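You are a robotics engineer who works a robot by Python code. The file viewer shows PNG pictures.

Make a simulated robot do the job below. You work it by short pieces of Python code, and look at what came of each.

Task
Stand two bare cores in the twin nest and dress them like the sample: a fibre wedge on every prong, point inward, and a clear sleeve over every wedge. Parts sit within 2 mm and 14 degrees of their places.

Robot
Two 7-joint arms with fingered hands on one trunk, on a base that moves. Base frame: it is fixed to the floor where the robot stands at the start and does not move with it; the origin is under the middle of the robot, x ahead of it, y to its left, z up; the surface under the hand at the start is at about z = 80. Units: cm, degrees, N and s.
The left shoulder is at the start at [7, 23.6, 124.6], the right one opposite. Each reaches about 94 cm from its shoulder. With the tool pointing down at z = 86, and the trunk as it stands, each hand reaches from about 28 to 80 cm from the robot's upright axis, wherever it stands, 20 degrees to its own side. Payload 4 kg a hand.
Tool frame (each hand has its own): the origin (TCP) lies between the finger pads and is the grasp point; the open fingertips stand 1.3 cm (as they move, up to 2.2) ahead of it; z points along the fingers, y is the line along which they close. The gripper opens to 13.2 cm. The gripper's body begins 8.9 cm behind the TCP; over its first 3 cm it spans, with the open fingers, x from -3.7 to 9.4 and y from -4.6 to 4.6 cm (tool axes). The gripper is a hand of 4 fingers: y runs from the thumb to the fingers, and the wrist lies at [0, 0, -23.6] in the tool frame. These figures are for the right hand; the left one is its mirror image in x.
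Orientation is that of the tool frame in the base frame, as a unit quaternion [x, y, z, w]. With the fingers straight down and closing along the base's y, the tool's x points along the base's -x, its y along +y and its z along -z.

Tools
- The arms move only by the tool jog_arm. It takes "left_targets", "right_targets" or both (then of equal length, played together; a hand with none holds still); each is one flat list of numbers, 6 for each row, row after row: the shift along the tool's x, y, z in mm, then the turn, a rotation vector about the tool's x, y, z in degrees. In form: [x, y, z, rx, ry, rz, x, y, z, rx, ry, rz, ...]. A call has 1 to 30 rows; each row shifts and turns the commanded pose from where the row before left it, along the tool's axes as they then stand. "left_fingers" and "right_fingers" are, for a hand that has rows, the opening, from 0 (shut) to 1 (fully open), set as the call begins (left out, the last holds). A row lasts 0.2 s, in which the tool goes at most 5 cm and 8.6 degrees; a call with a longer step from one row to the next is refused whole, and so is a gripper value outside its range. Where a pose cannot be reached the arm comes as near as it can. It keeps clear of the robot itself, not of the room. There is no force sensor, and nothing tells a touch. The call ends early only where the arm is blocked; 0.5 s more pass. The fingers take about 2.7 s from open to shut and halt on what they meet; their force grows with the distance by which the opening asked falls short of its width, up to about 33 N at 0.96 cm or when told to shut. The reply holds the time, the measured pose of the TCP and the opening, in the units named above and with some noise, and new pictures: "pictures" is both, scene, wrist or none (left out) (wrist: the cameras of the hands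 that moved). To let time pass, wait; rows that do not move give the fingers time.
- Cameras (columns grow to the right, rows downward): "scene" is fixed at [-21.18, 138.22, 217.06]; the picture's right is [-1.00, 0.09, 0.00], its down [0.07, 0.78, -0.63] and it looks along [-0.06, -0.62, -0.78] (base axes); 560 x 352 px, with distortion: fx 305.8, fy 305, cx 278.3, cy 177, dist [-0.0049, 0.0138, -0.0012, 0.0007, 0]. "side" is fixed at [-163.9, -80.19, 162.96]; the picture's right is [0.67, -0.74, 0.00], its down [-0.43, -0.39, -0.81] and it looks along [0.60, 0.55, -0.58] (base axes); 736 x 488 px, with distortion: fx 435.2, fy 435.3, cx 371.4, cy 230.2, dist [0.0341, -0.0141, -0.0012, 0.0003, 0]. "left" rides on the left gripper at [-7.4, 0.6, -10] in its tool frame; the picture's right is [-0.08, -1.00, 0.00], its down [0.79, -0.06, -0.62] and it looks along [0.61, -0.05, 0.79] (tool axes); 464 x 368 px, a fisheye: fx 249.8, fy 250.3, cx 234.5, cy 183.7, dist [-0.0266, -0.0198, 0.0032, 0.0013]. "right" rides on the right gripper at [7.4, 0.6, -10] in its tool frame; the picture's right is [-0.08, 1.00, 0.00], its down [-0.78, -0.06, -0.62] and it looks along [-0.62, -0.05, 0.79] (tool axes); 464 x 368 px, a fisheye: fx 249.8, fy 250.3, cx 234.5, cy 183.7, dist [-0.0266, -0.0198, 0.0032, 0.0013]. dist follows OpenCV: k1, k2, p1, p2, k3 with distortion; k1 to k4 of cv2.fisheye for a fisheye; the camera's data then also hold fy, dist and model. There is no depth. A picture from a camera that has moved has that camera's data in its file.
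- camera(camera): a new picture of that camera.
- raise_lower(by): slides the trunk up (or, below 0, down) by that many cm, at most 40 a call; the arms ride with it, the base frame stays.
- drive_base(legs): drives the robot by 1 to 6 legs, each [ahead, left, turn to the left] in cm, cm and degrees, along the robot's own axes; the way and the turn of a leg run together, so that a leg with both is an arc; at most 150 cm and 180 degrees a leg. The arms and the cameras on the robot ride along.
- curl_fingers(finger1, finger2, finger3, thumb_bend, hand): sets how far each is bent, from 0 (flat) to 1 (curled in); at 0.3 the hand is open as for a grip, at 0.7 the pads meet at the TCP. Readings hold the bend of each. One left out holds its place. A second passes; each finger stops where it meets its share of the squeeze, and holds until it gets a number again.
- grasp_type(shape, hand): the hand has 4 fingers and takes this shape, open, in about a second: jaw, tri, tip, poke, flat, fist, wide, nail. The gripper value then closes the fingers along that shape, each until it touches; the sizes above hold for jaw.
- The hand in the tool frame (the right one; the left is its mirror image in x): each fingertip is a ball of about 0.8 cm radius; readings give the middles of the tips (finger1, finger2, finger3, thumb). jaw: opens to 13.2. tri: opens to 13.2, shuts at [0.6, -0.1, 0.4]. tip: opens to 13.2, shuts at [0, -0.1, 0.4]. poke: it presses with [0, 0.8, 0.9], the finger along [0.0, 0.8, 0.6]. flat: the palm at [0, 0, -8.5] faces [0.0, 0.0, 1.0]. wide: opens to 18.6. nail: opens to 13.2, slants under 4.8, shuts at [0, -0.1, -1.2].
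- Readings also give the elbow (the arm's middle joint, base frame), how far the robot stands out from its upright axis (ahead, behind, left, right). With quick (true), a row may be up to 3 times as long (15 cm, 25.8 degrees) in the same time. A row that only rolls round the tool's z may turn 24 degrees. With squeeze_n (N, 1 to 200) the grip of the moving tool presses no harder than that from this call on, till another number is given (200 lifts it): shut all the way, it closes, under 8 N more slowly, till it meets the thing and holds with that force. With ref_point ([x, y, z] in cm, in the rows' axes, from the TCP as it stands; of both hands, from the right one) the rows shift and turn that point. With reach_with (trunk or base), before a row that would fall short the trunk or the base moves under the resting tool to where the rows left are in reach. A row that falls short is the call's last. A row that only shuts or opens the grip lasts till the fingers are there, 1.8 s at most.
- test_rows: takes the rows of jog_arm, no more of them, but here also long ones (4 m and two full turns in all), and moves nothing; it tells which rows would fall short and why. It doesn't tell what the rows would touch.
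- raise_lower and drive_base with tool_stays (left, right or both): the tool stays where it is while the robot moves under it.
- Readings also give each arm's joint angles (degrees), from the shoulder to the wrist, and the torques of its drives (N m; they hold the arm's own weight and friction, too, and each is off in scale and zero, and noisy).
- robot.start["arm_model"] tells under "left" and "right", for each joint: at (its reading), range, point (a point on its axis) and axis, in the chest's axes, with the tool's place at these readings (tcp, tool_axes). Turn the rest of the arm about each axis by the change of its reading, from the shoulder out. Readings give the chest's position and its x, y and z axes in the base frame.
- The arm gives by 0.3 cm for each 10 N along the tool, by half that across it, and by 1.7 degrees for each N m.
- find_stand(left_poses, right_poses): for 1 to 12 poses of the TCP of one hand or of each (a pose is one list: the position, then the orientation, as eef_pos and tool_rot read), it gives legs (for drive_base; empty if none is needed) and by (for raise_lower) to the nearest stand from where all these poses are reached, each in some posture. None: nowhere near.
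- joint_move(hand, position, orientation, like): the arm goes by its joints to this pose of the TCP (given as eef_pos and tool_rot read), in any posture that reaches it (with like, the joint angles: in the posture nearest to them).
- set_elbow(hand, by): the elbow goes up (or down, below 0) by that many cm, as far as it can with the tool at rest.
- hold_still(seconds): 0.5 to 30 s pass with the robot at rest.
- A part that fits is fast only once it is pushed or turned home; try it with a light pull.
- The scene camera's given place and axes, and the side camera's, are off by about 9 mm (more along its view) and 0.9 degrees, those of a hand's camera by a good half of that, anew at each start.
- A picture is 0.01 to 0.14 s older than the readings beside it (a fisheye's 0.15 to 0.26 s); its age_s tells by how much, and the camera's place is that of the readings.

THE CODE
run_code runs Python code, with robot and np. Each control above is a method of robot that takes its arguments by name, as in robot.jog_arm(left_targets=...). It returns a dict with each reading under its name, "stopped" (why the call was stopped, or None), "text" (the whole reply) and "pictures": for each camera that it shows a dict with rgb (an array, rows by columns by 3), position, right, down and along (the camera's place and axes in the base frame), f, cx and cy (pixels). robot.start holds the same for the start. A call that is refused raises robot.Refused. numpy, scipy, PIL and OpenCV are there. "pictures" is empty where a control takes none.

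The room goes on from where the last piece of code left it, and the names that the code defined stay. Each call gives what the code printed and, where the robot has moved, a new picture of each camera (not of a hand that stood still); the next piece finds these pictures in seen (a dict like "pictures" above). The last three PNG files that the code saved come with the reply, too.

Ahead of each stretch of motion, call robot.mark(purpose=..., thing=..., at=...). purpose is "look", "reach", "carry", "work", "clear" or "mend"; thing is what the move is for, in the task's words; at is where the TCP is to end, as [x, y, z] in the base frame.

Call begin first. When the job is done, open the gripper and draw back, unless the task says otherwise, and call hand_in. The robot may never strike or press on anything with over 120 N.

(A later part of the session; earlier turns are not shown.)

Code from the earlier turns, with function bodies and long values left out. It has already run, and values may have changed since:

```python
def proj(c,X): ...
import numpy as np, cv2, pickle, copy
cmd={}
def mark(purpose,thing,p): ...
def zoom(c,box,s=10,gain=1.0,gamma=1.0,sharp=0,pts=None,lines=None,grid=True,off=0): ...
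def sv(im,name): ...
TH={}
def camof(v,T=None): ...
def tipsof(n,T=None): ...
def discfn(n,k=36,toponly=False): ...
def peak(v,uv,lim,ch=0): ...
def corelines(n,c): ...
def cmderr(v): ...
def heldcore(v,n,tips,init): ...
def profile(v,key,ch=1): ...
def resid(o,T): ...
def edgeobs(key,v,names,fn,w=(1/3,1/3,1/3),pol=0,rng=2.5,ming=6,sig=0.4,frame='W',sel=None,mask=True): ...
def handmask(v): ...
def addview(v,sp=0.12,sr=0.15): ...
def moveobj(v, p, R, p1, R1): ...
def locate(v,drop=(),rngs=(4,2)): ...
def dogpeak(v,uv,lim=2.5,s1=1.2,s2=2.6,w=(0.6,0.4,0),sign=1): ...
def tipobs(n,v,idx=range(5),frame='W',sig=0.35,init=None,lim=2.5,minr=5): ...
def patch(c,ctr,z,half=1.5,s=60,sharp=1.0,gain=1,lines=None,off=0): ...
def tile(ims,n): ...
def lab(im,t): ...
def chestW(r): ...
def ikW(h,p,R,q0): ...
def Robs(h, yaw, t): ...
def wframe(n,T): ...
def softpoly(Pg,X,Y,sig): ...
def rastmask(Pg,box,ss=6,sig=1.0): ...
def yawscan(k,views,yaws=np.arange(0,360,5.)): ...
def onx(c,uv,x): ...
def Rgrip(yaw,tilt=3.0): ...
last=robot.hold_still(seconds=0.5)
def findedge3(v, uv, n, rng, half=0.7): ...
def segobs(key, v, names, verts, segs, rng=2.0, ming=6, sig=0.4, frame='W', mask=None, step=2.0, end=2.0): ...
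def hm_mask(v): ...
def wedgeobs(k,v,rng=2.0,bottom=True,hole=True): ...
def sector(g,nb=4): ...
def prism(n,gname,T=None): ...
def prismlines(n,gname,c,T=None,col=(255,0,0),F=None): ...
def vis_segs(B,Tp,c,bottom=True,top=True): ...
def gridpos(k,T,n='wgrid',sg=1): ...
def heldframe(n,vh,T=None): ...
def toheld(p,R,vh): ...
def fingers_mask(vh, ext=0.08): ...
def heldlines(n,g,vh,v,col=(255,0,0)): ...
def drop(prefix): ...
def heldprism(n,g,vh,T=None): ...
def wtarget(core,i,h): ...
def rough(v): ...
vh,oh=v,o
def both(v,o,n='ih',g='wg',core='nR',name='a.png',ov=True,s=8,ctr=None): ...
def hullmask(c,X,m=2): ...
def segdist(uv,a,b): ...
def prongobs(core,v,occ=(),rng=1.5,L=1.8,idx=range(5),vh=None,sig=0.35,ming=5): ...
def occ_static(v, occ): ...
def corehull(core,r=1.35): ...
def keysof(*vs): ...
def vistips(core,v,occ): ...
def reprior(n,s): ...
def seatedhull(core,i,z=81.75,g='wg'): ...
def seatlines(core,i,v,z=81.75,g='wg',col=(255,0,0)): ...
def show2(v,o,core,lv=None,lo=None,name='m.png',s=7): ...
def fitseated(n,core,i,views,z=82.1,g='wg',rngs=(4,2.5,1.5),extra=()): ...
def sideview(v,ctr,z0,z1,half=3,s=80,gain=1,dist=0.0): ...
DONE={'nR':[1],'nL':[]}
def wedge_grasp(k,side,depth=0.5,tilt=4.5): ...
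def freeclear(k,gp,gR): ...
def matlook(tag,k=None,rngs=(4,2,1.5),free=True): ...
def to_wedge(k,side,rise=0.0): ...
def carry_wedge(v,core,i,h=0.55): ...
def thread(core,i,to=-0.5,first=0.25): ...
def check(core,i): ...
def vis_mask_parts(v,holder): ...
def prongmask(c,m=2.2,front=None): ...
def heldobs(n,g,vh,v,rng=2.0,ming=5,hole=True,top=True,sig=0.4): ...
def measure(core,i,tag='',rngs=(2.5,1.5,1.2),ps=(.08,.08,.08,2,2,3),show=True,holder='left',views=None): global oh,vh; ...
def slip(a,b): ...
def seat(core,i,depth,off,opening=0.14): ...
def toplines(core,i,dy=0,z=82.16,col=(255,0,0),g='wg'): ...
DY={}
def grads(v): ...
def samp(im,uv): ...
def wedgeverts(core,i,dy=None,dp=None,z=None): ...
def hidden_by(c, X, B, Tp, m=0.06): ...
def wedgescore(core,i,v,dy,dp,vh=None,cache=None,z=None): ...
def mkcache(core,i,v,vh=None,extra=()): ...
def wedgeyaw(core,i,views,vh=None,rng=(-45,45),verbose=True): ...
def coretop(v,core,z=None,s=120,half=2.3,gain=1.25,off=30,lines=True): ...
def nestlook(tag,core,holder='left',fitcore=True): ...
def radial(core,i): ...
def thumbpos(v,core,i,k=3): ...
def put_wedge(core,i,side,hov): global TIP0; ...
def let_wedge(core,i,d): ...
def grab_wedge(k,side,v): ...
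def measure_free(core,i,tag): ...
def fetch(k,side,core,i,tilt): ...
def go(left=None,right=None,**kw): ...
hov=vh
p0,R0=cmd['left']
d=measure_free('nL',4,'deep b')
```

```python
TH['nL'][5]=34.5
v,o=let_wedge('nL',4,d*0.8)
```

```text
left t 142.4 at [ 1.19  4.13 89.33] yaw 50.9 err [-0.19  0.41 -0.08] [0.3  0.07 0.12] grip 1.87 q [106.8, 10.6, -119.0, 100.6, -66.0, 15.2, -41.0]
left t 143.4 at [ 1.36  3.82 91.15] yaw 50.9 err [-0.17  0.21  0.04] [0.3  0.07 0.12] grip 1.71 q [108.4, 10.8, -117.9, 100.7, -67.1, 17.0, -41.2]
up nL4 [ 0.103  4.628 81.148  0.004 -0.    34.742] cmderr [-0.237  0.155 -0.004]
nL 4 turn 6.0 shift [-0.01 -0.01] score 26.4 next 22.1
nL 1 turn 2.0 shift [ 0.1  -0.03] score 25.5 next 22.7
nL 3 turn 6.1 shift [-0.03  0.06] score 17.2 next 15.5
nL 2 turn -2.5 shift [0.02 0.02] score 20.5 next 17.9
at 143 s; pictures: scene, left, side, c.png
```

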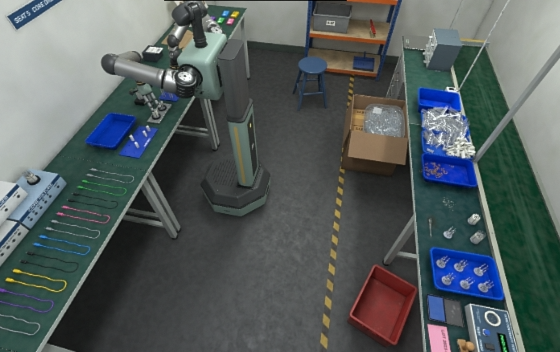

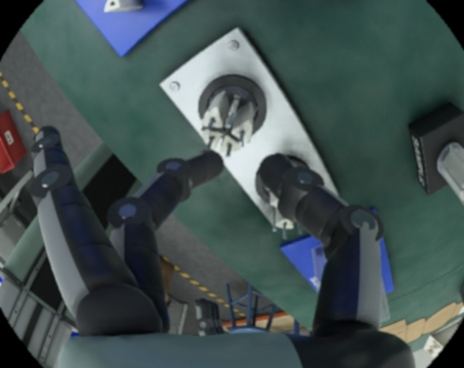

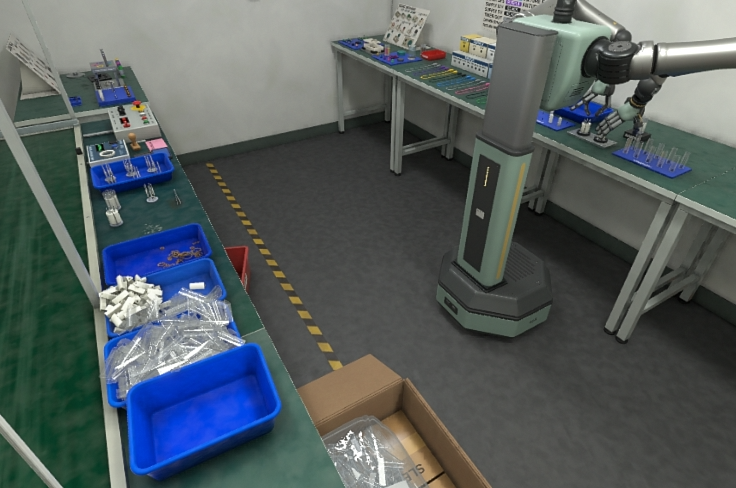

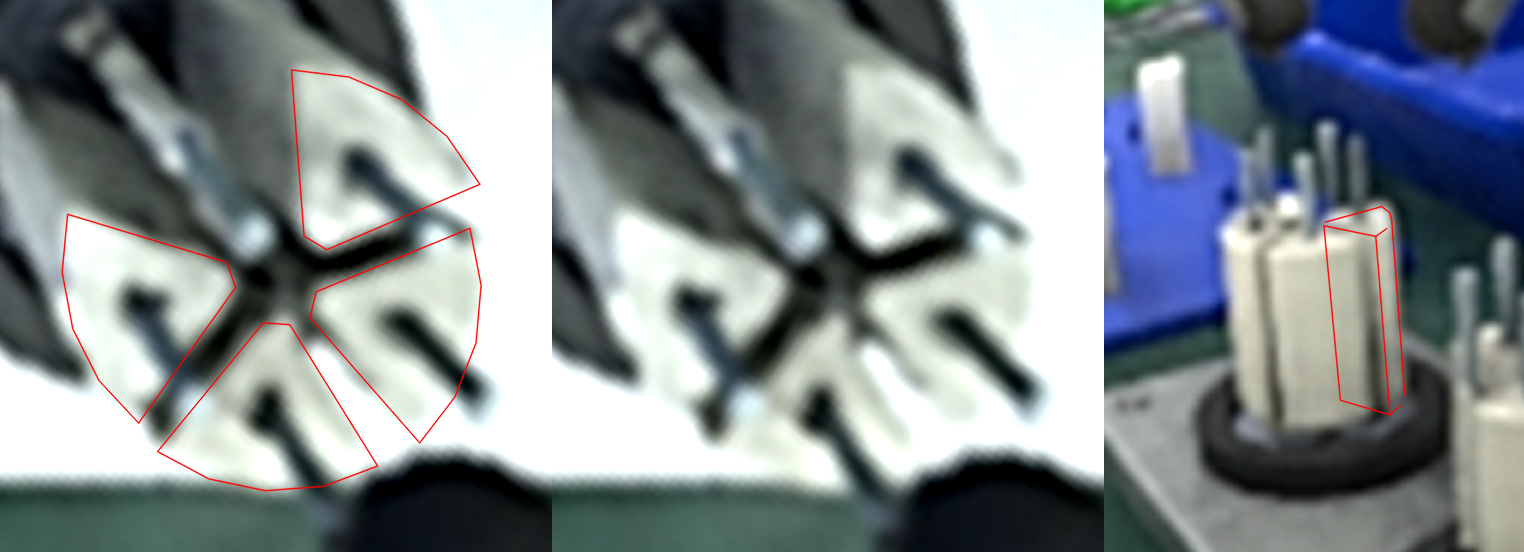

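```python
TH['nL'][:]=[0.11,4.66,81.146,0,0,34.5]; print(TH['nR'])
for tilt in (5,): gp,gR,psi=wedge_grasp('w3','F',0.5,tilt); print(tilt,psi,freeclear('w3',gp,gR))
off,rot=fetch('w3','F','nR',4,5.0); hov=vh
```

```text
[ 0.122 -4.25  81.158  0.001 -0.001 12.54 ]
5 110.198415213517 (np.float64(7.29), 'w1')
w3 psi 110 spare finger clearance (np.float64(7.29), 'w1')
left t 147.0 at [-0.89 32.45 87.36] yaw 110.1 err [ 0.04 -0.02 -0.11] [-0.1  -0.09 -0.12] grip 2.51 q [110.1, 57.0, -128.6, 110.9, -67.6, 7.3, -18.8]
[ -0.999  32.68  200.192]
psi 110.2 e [-0.082  0.116 -0.102] [ 0.029 -0.067 -0.017]
left t 148.4 at [-1.29 32.68 84.63] yaw 110.1 err [-0.26  0.18 -0.06] [-0.07 -0.16 -0.13] grip 2.51 q [103.9, 57.5, -125.6, 109.4, -66.7, 4.0, -20.1]
left t 149.9 at [-1.26 32.68 84.66] yaw 110.1 err [-0.23  0.18 -0.03] [-0.07 -0.16 -0.13] grip 1.08 q [104.0, 57.5, -125.6, 109.4, -66.6, 4.0, -20.1]
tips [[-2.3, 9.16, -0.3], [-0.04, 1.1, 0.45], [2.31, 9.12, -0.26], [0.01, -1.41, 0.28]]
expected in hand [-0.032 -0.652 -3.821 -4.876  0.014 89.956]
ih [-0.162 -0.658 -3.754 -8.741  0.284 90.808] [0.823]
left t 154.3 at [ 0.65 -5.02 92.22] yaw 29.6 err [-0.32  0.22  0.02] [-0.01  0.12 -0.09] grip 0.95 q [109.8, -6.5, -117.7, 87.8, -68.8, 25.4, -58.3]
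yaw 29.72713134723763
hover nR4 offset [-0.186  0.07   0.653] rot [ 0.1 -0.6 -6.5] | ih [-0.063 -0.655 -3.636 -9.164 -0.253 85.623] sd [0.02 0.01 0.02 0.17 0.25 0.67] sq [0.879] core [ 0.118 -4.266 81.16   0.008 -0.012 13.679] rms [0.28 0.3 ] cmderr [-0.439  0.155  0.046]
at 155 s; pictures: scene, left, side, g.png, m.png
```

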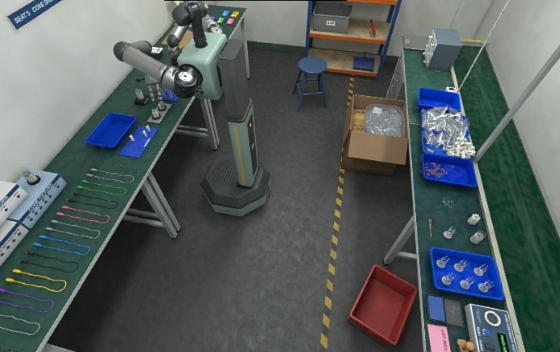

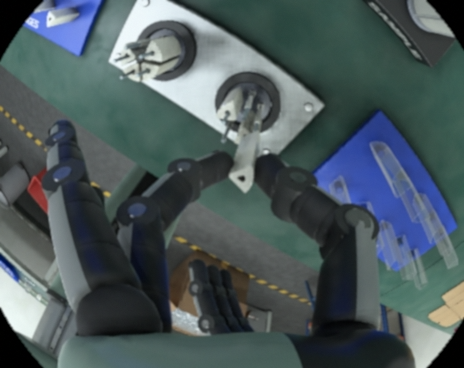

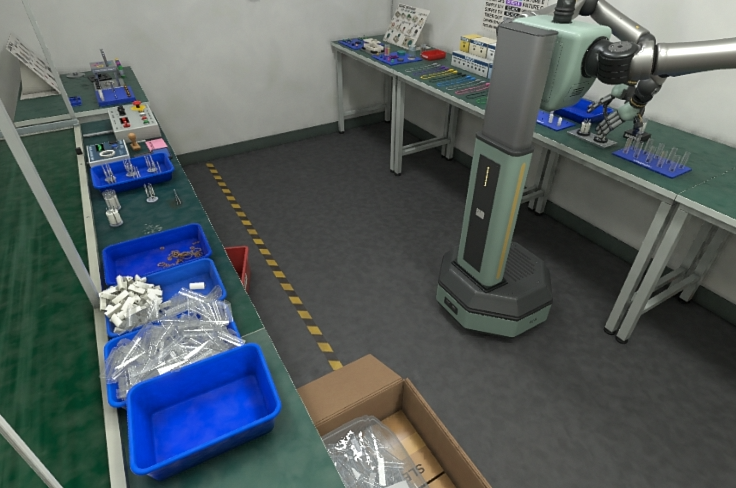

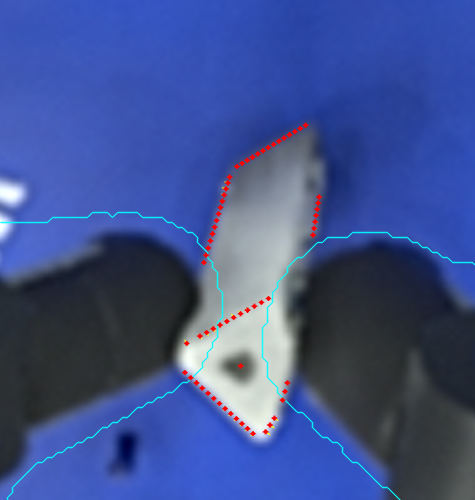

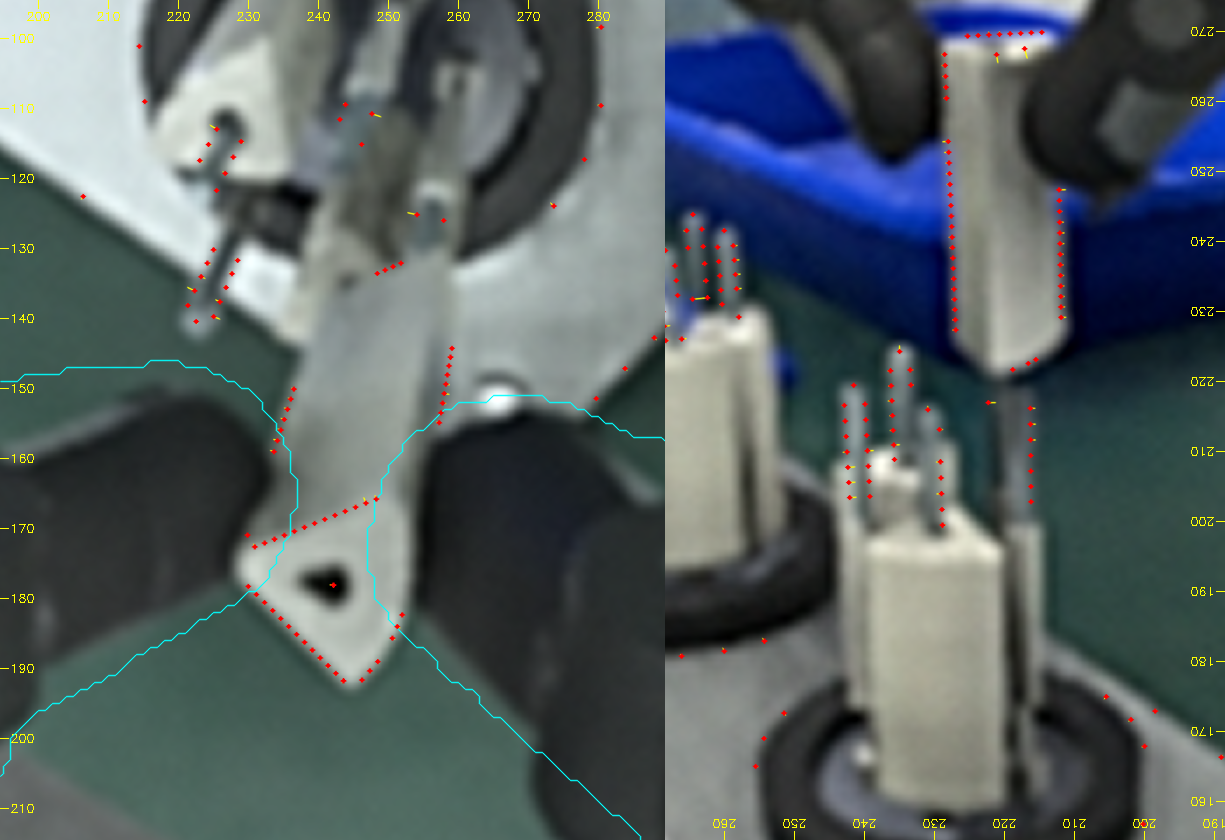

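```python
r=robot.hold_still(seconds=0.5); print(r['left_grip_width'],r['left_fingertips'])
off,rot=measure('nR',4,'hover b',rngs=(2,1.5,1.2),ps=(.06,.06,.06,1.5,1.5,4)); print(slip(hov,vh)); hov=vh
```

```text
0.95 [[-2.35, 9.61, -0.58], [0.0, 1.22, 0.58], [2.3, 9.01, -0.34], [0.01, -1.41, 0.28]]
hover b offset [-0.22   0.055  0.658] rot [ 0.2 -0.6 -7.4] | ih [-0.065 -0.654 -3.641 -9.134 -0.292 85.286] sd [0.02 0.01 0.02 0.17 0.25 0.69] sq [0.882] core [ 0.14  -4.265 81.161 -0.001 -0.003 14.294] rms [0.33 0.29] cmderr [-0.437  0.148  0.058]
[0. 0.]
at 155 s; pictures: scene, side, m.png
```

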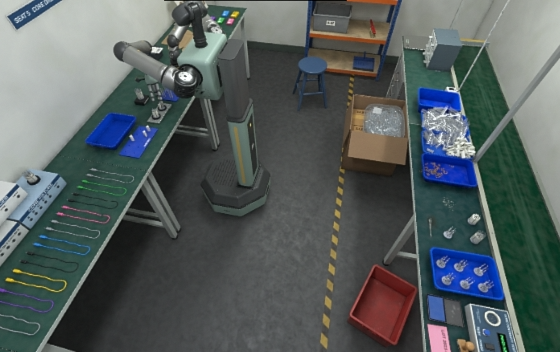

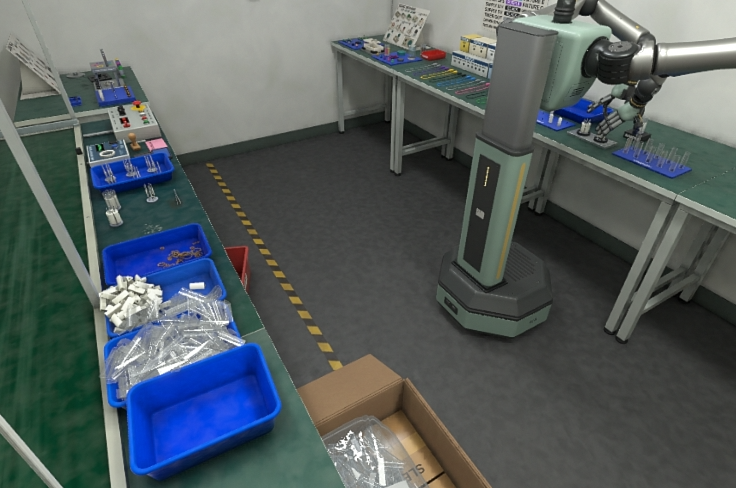

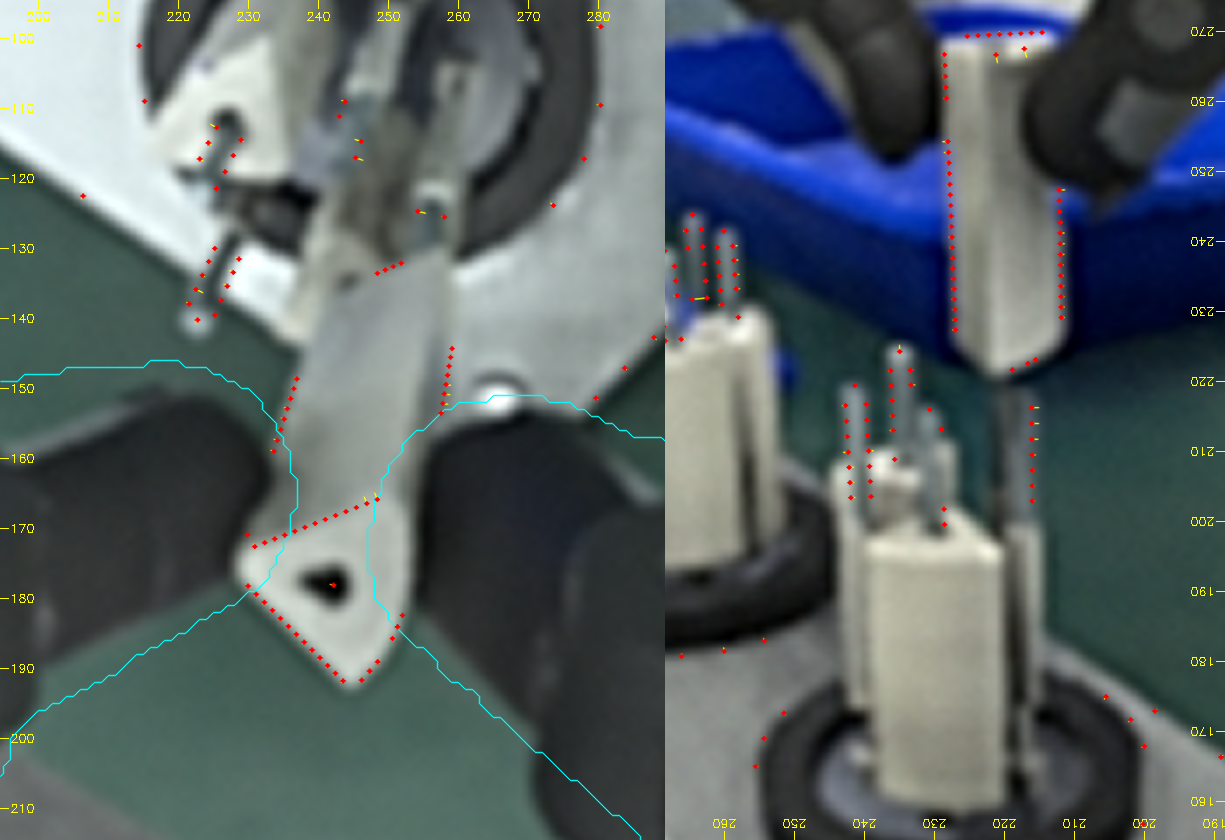

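```python
TH['nR'][:]=[0.13,-4.27,81.16,0,0,13.6]
p,R=heldframe('ih',vh); a,Ra=moveobj(vh,p,R,*wtarget('nR',4,0.28)); print(a-cmd['left'][0])
go(left=[(a,Ra,0.3)],ease=False,w=4,pad=3)
off,rot=measure('nR',4,'hover c',rngs=(1.5,1.2),ps=(.04,.04,.04,1.0,1.0,2)); hov=vh
```

```text
[ 0.227 -0.055 -0.38 ]
left t 156.4 at [ 0.86 -5.12 91.68] yaw 36.2 err [-0.34  0.17 -0.14] [ 0.3   0.15 -0.19] grip 0.95 q [108.3, -6.3, -117.4, 85.6, -69.7, 26.1, -54.0]
hover c offset [0.052 0.037 0.202] rot [0.4 0.2 0.1] | ih [-0.081 -0.647 -3.655 -9.017 -0.281 86.471] sd [0.02 0.01 0.02 0.17 0.23 0.5 ] sq [0.879] core [ 0.127 -4.275 81.163 -0.017 -0.022 14.582] rms [0.27 0.38] cmderr [-0.345  0.177 -0.004]
at 156 s; pictures: scene, left, side, m.png
```

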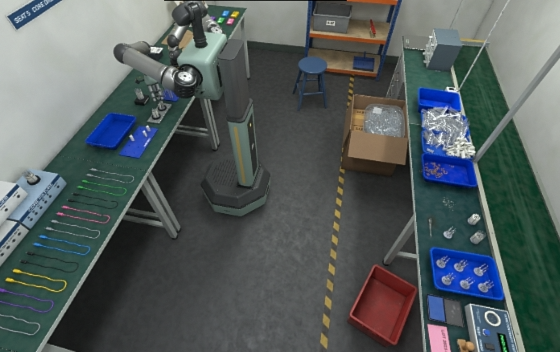

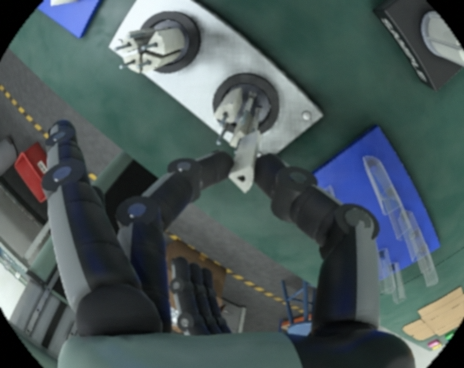

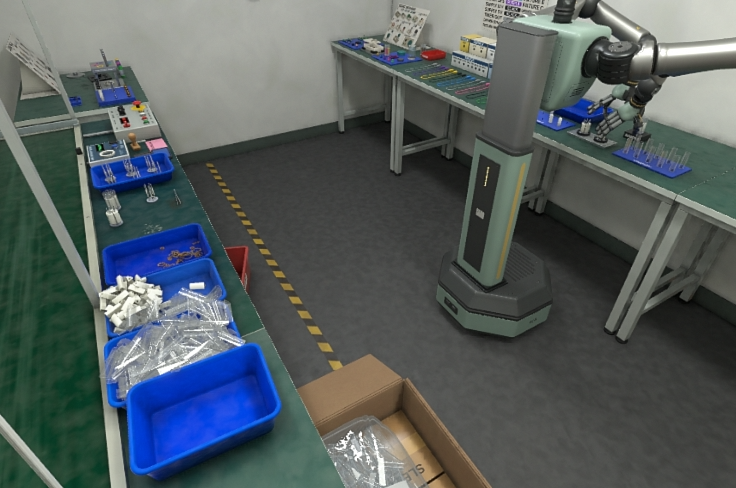

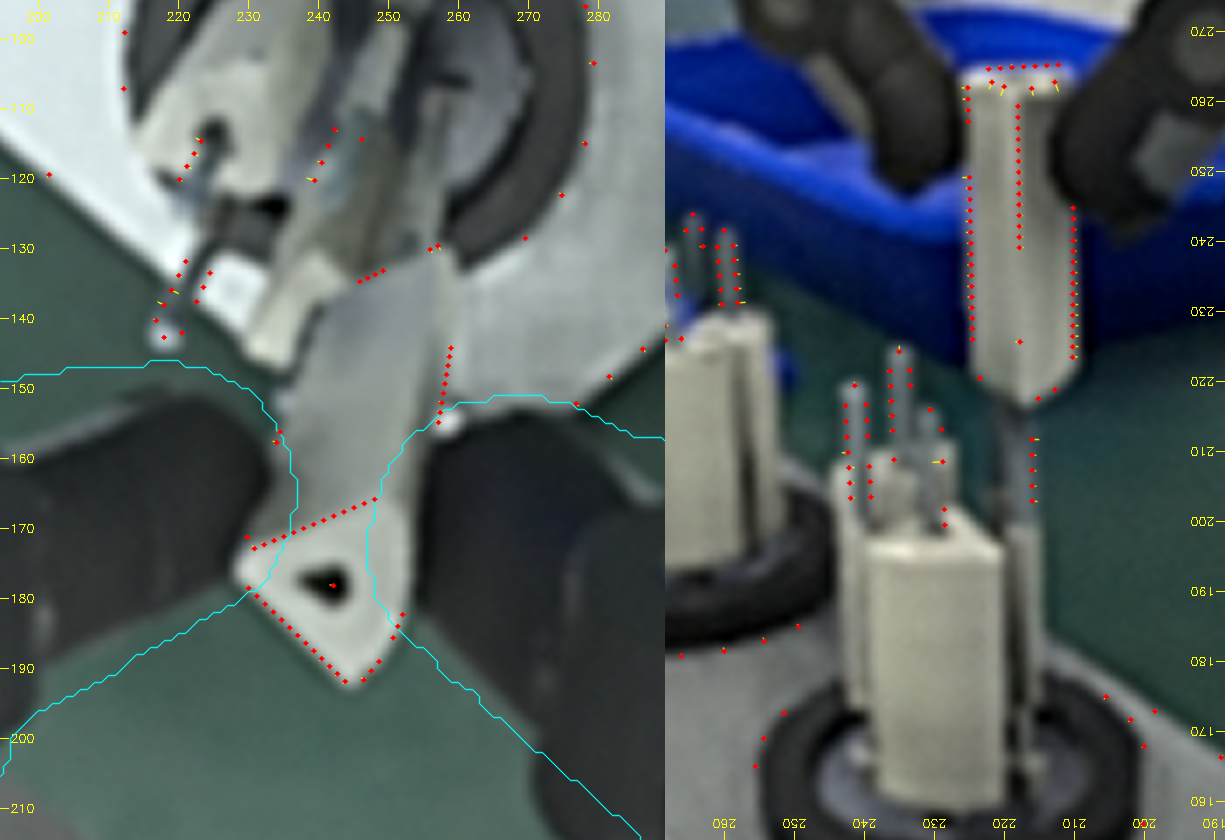

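```python
TH['nR'][5]=14.0
thread.__defaults__=(-0.5,0.19)
d=put_wedge('nR',4,'T',hov)
thread.__defaults__=(-0.5,0.25)
```

```text
left t 157.7 at [ 0.77 -5.1  91.01] yaw 35.6 err [-0.35  0.21 -0.1 ] [ 0.12 -0.09 -0.09] grip 0.92 q [107.6, -6.1, -117.6, 86.2, -68.9, 24.7, -53.8]
in nR4 offset [ 0.074 -0.009 -0.566] rot [-0.2 -0.3  0.3] | ih [-0.08  -0.661 -3.648 -9.254 -0.216 86.754] sd [0.01 0.01 0.02 0.17 0.22 0.46] sq [0.882] core [ 0.105 -4.276 81.166  0.006 -0.018 14.118] rms [0.32 0.43] cmderr [-0.316  0.176 -0.072]
   against the free prong [ 0.054 -0.01  -0.563] radial 0.04 tangential 0.04 prong moved [-0.02 -0.    0.  ]
slip [0. 0.]
left t 159.3 at [ 0.93 -5.12 89.63] yaw 35.6 err [-0.14  0.19  0.  ] [ 0.12 -0.09 -0.09] grip 0.88 q [106.1, -6.4, -118.6, 85.5, -68.1, 23.5, -54.0]
deep nR4 offset [ 0.071  0.046 -2.101] rot [1.9 0.7 1.5] | ih [-0.072 -0.587 -3.721 -6.887 -0.507 87.071] sd [0.02 0.01 0.02 0.19 0.27 0.58] sq [0.843] core [ 0.094 -4.254 81.166 -0.008 -0.026 13.223] rms [0.47 0.4 ] cmderr [-0.265  0.166 -0.059]
   against the free prong [ 0.039  0.025 -2.098] radial -0.00 tangential 0.05 prong moved [-0.05  0.01  0.  ]
slip [ 2.  -0.4]
at 159 s; pictures: scene, left, side, m.png
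```

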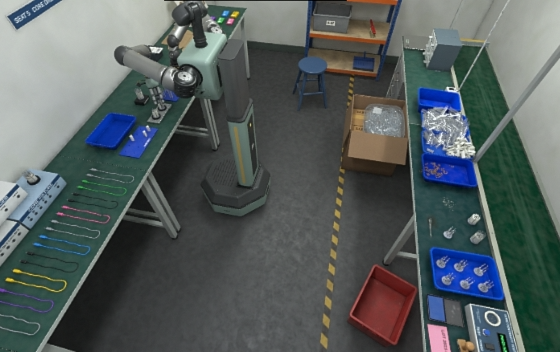

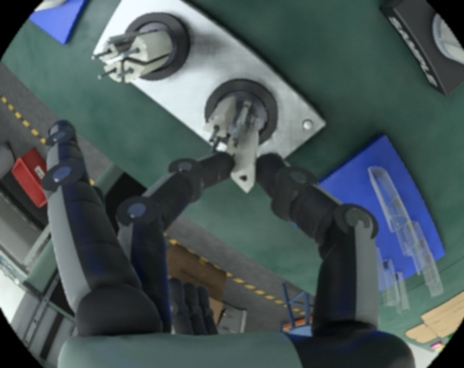

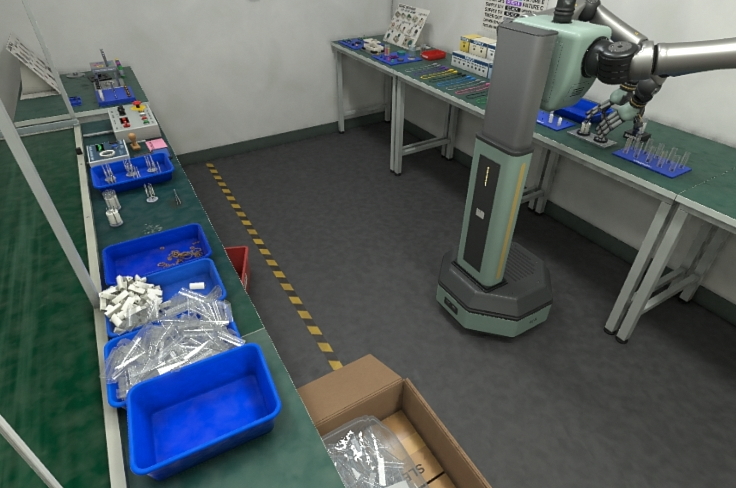

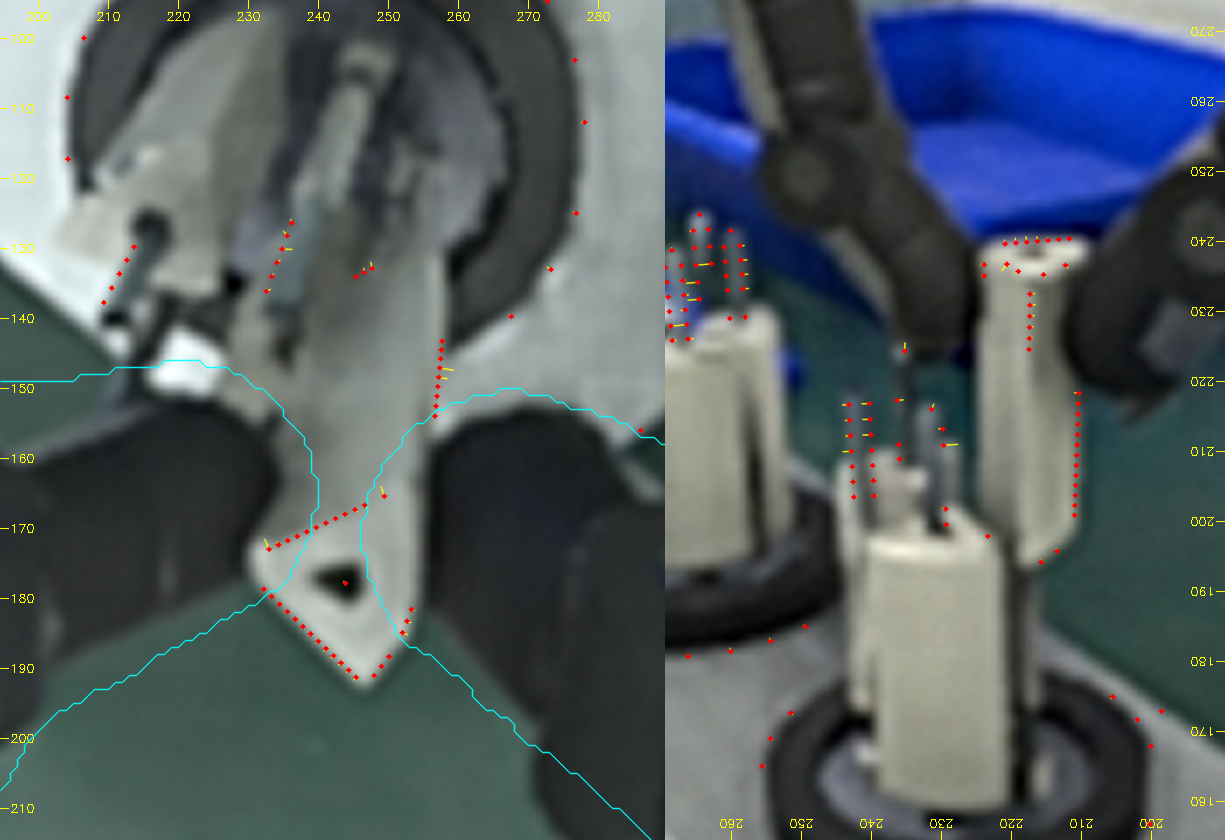

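```python
TH['nL'][:]=[0.11,4.66,81.146,0,0,34.5]; TH['nR'][5]=13.7
v,o=let_wedge('nR',4,d*0.8)
```

```text
left t 160.8 at [ 0.93 -5.11 89.64] yaw 35.6 err [-0.15  0.2   0.01] [ 0.12 -0.09 -0.09] grip 1.8 q [106.1, -6.4, -118.6, 85.5, -68.1, 23.5, -54.0]
left t 161.7 at [ 0.93 -5.38 91.25] yaw 35.6 err [-0.25  0.1  -0.08] [ 0.12 -0.09 -0.09] grip 1.82 q [107.7, -6.3, -117.3, 85.9, -69.2, 24.9, -53.9]
up nR4 [ 0.067 -4.251 81.164 -0.008 -0.008 14.102] cmderr [-0.391  0.155 -0.068]
nR 4 turn -13.6 shift [0.01 0.  ] score 23.9 next 22.7
nR 1 turn -7.3 shift [0.04 0.03] score 20.4 next 17.4
nR 3 turn -4.7 shift [ 0.02 -0.  ] score 20.1 next 18.1
at 162 s; pictures: scene, left, side, c.png
```

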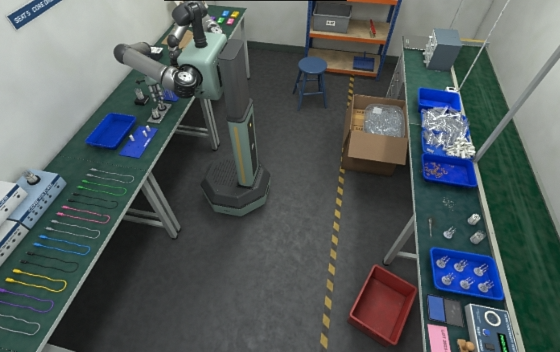

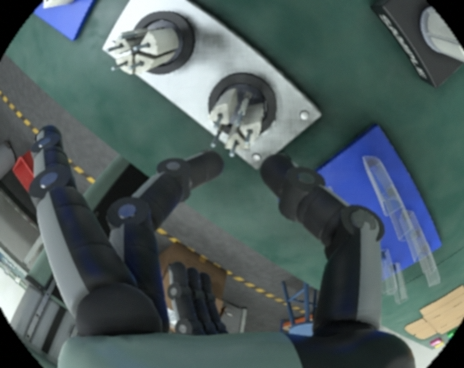

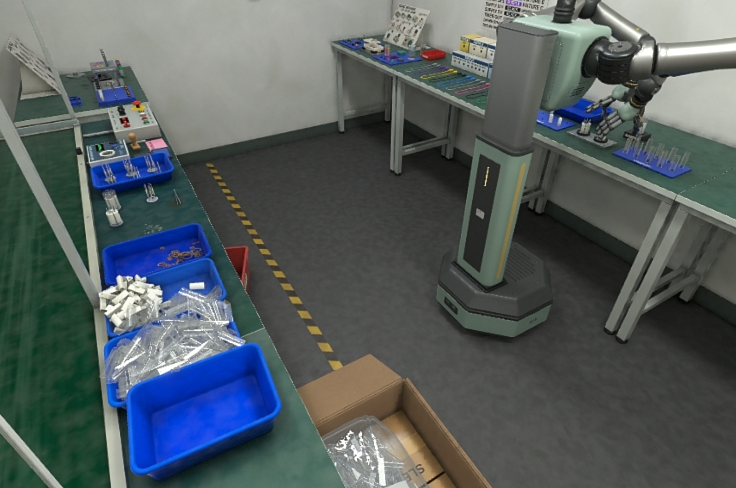

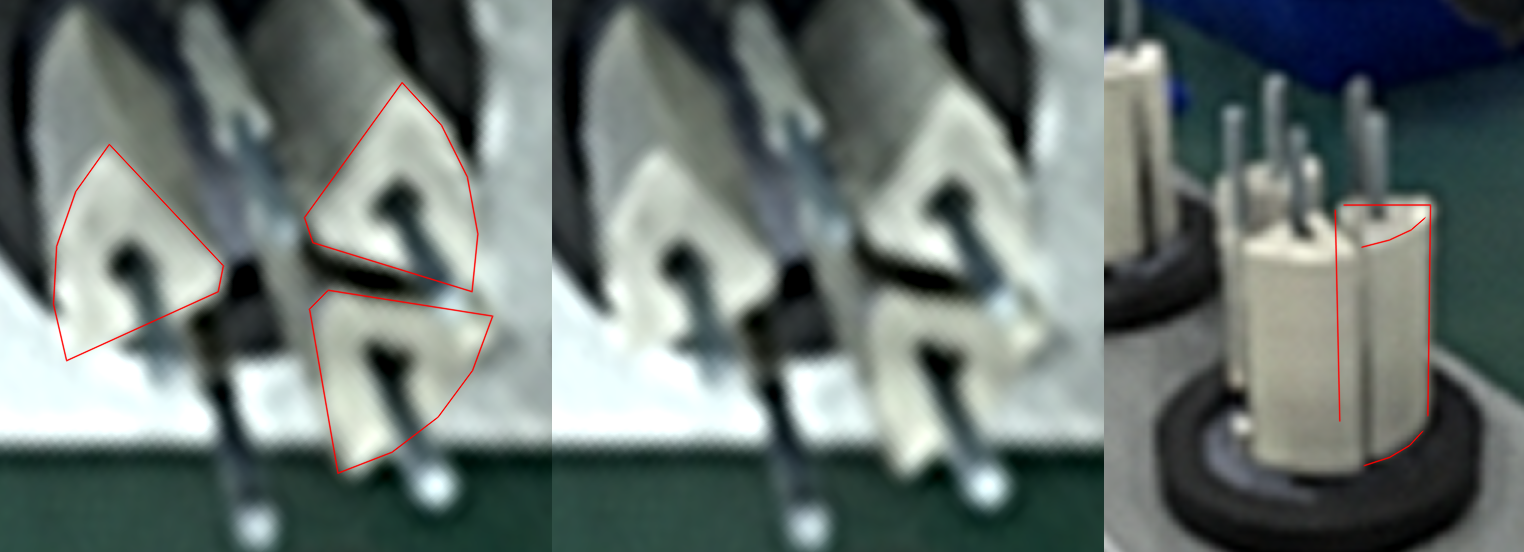

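```python
TH['nR'][:]=[0.085,-4.26,81.164,0,0,13.9]
u,t=radial('nR',4); print(u,t, thumbpos(v,'nR',4))
p0,R0=cmd['left']; e,er=cmderr(v)
th_open=np.array([0,-3.45,0.42])
Tt=tipsof('nR')[4]+2.0*u-0.1*t; Tt[2]=85.25
pt=Tt-R0@th_open-e; print(pt,p0)
mark('mend','fibre wedge',pt)
go(left=[(np.r_[pt[:2],p0[2]-0.3],R0,0.6)],lf=0.37,ease=False)
print(last['left_fingertips'],last['left_grip_width'])
```

```text
[ 0.528 -0.849  0.   ] [0.849 0.528 0.   ] [ 1.961  0.149 90.591]
[ 0.105 -4.421 86.255] [ 1.182 -5.474 91.326]
left t 162.7 at [-0.02 -4.29 91.  ] yaw 35.7 err [-0.12  0.13 -0.03] [ 0.17 -0.2   0.01] grip 4.76 q [107.6, -4.2, -116.9, 89.6, -69.0, 23.2, -52.3]
[[-2.32, 10.14, -1.23], [-0.05, 3.19, 0.43], [2.33, 10.11, -1.19], [0.01, -3.41, 0.42]] 4.76
at 163 s; pictures: scene, left, side
```

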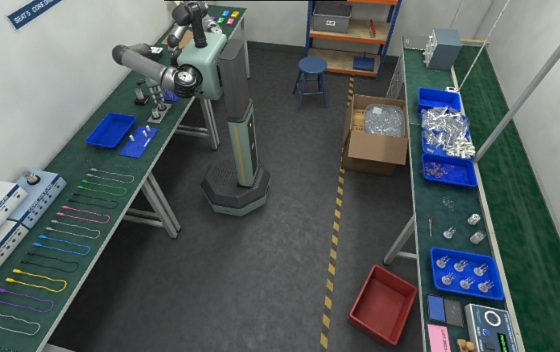

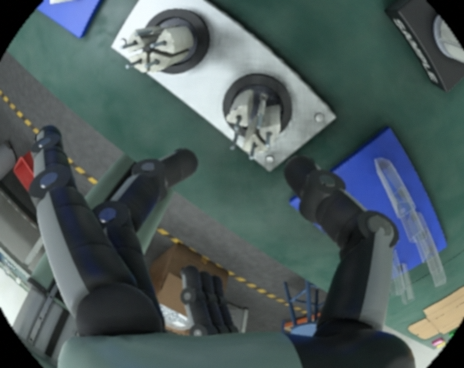

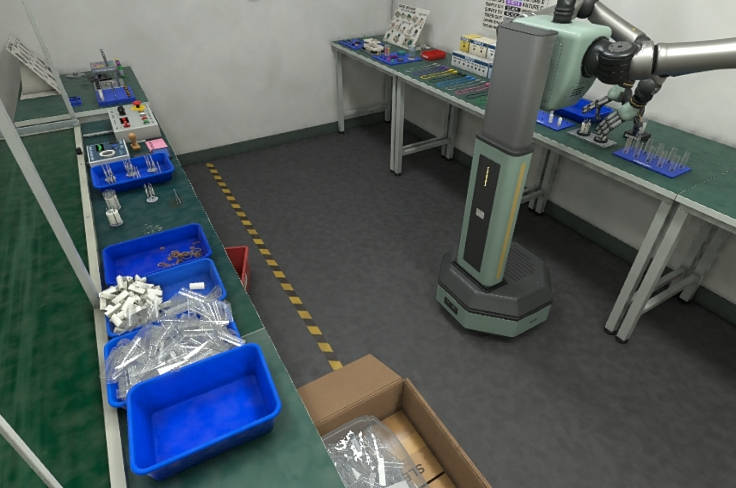

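```python
go(left=[(pt+[0,0,1.0],R0,1.3),(pt,R0,0.6)],ease=False,pad=3)
v,o=nestlook('thumb by R4','nR'); print(thumbpos(v,'nR',4))
def mshow(v,o,core):
    c=camof(o); uu=proj(c,np.r_[TH[core][:2],85]).round().astype(int)
    Z=zoom(o,(uu[0]-45,uu[1]-46,uu[0]+45,uu[1]+46),6,sharp=1,gain=1.5,grid=False)[::-1,::-1]
    sv(np.hstack([coretop(v,core),coretop(v,core,lines=False),Z]),'c.png')
for j in DONE['nR']: wedgeyaw('nR',j,[v,o],v,rng=(DY[('nR',j)]-12,DY[('nR',j)]+12))
mshow(v,o,'nR')
```

```text
left t 164.4 at [-0.16 -4.16 86.22] yaw 35.7 err [-0.27  0.26 -0.04] [ 0.17 -0.2   0.01] grip 4.79 q [103.2, -5.8, -120.9, 87.6, -65.2, 19.9, -52.1]
thumb by R4 [ 0.061 -4.278 81.163  0.001 -0.003 12.8  ] cmderr [-0.323  0.289 -0.055]
[ 1.878  0.104 85.263]
nR 1 turn 1.3 shift [-0.01  0.08] score 18.9 next 15.2
nR 3 turn -7.0 shift [ 0.05 -0.04] score 28.5 next 22.6
nR 4 turn -10.7 shift [0.01 0.  ] score 17.7 next 16.6
at 164 s; pictures: scene, left, side, c.png
```

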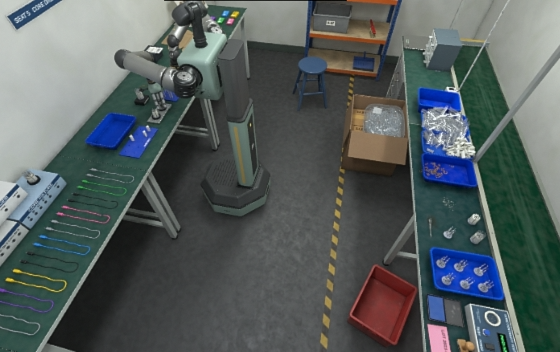

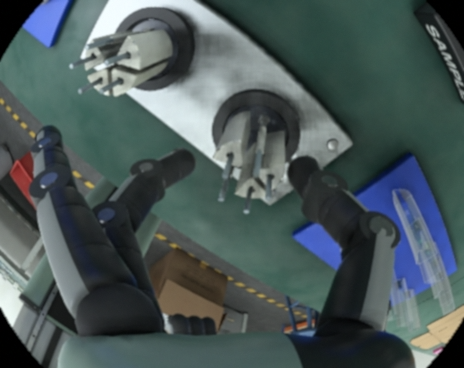

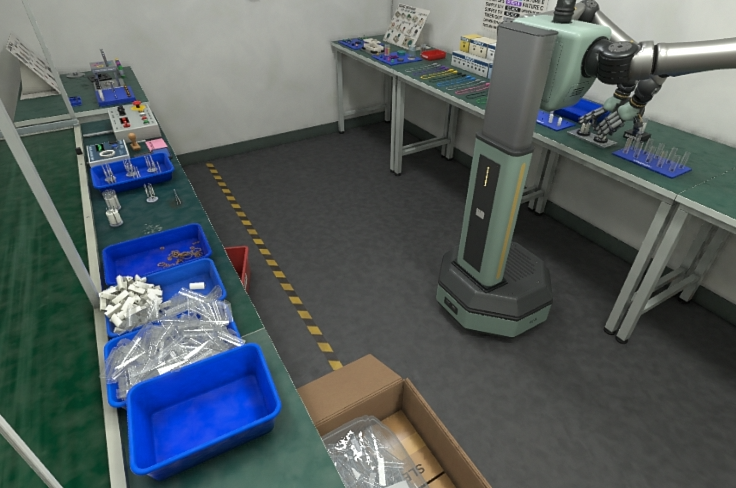

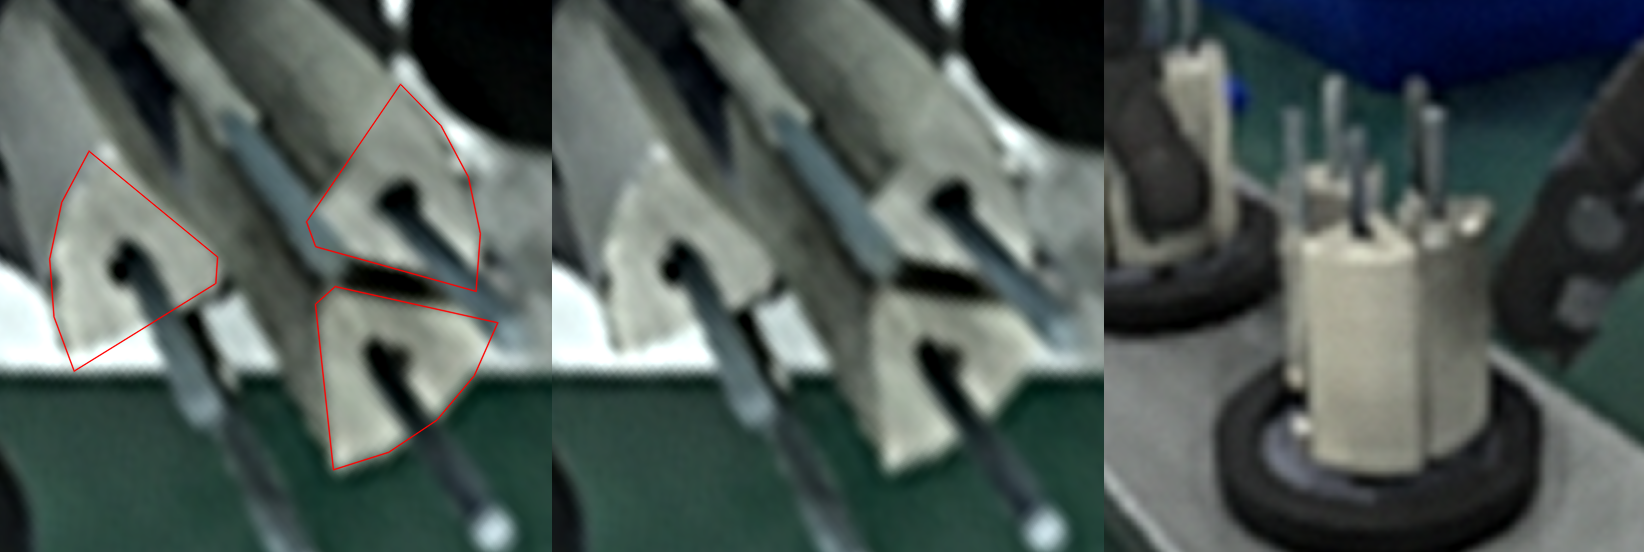

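```python
TH['nR'][5]=13.5
u,t=radial('nR',4); tp=thumbpos(v,'nR',4); p0,R0=cmd['left']
a=p0+(1.65-tp[0])*u+(-0.03-tp[1])*t; b=p0+(1.47-tp[0])*u+(-0.03-tp[1])*t
go(left=[(a,R0,0.2),(b,R0,0.1)],ease=False,pad=3)
v,o=nestlook('touch R4','nR',fitcore=False); print(thumbpos(v,'nR',4))
wedgeyaw('nR',4,[v,o],v,rng=(-25,10)); mshow(v,o,'nR')
```

```text
left t 165.9 at [-0.39 -3.93 86.17] yaw 35.6 err [-0.2   0.2  -0.09] [ 0.12 -0.09 -0.09] grip 4.76 q [103.3, -5.3, -120.8, 88.5, -65.2, 19.5, -51.7]
touch R4 [ 0.061 -4.278 81.163  0.001 -0.003 13.5  ] cmderr [-0.268  0.234 -0.061]
[ 1.546 -0.011 85.256]
nR 4 turn -15.3 shift [-0.01  0.04] score 20.1 next 18.1
at 166 s; pictures: scene, left, side, c.png
```

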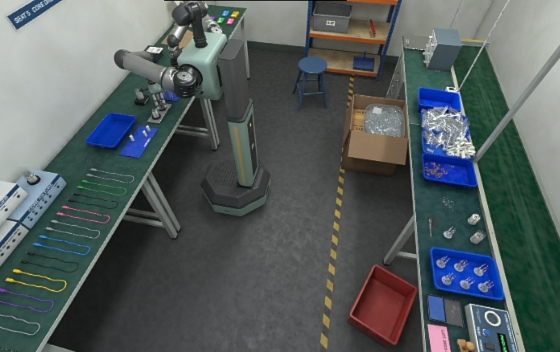

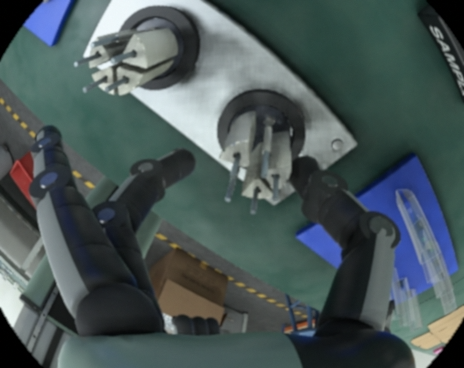

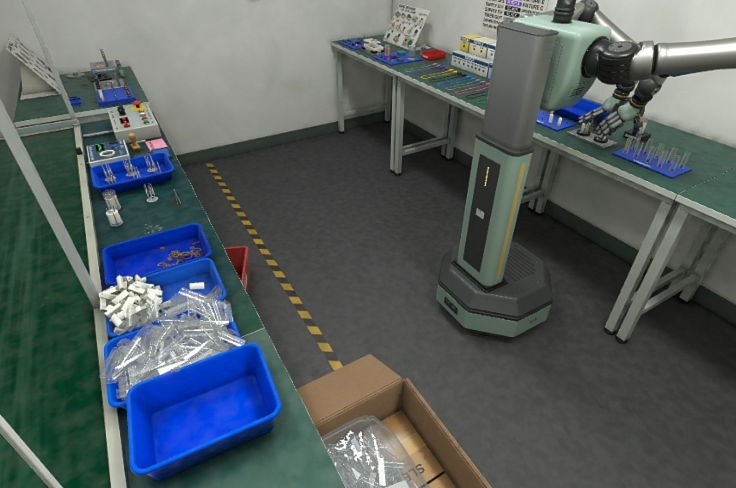

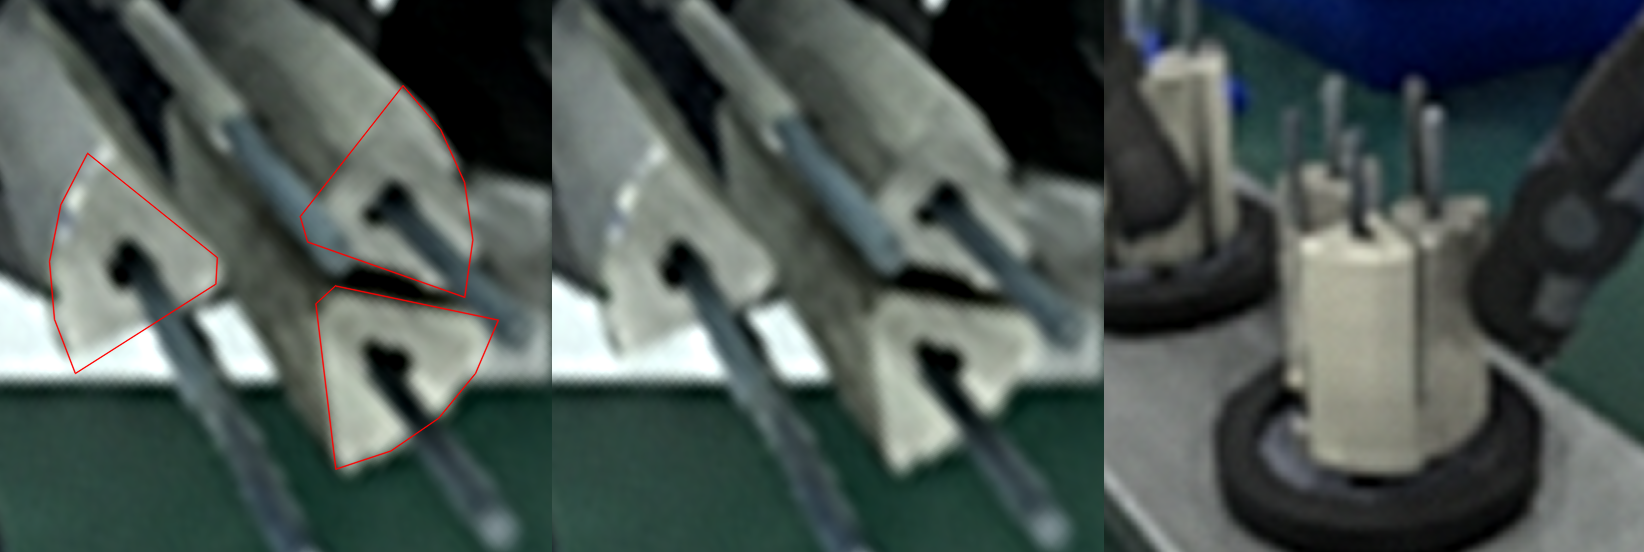

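```python
p0,R0=cmd['left']
go(left=[(p0-0.05*u+0.04*t,R0,0.08),(p0-0.05*u+0.22*t,R0,0.06)],ease=False,pad=3)
v,o=nestlook('stroke R4','nR',fitcore=False); print(thumbpos(v,'nR',4))
wedgeyaw('nR',4,[v,o],v,rng=(-25,15)); mshow(v,o,'nR')
```

```text
left t 167.4 at [-0.25 -3.68 86.16] yaw 35.6 err [-0.22  0.28 -0.1 ] [ 0.12 -0.09 -0.09] grip 4.76 q [103.3, -5.1, -120.9, 88.4, -65.2, 19.6, -52.0]
stroke R4 [ 0.061 -4.278 81.163  0.001 -0.003 13.5  ] cmderr [-0.249  0.242 -0.041]
[ 1.498  0.229 85.276]
nR 4 turn 8.3 shift [-0.07  0.05] score 15.6 next 12.4
at 167 s; pictures: scene, side, c.png
```

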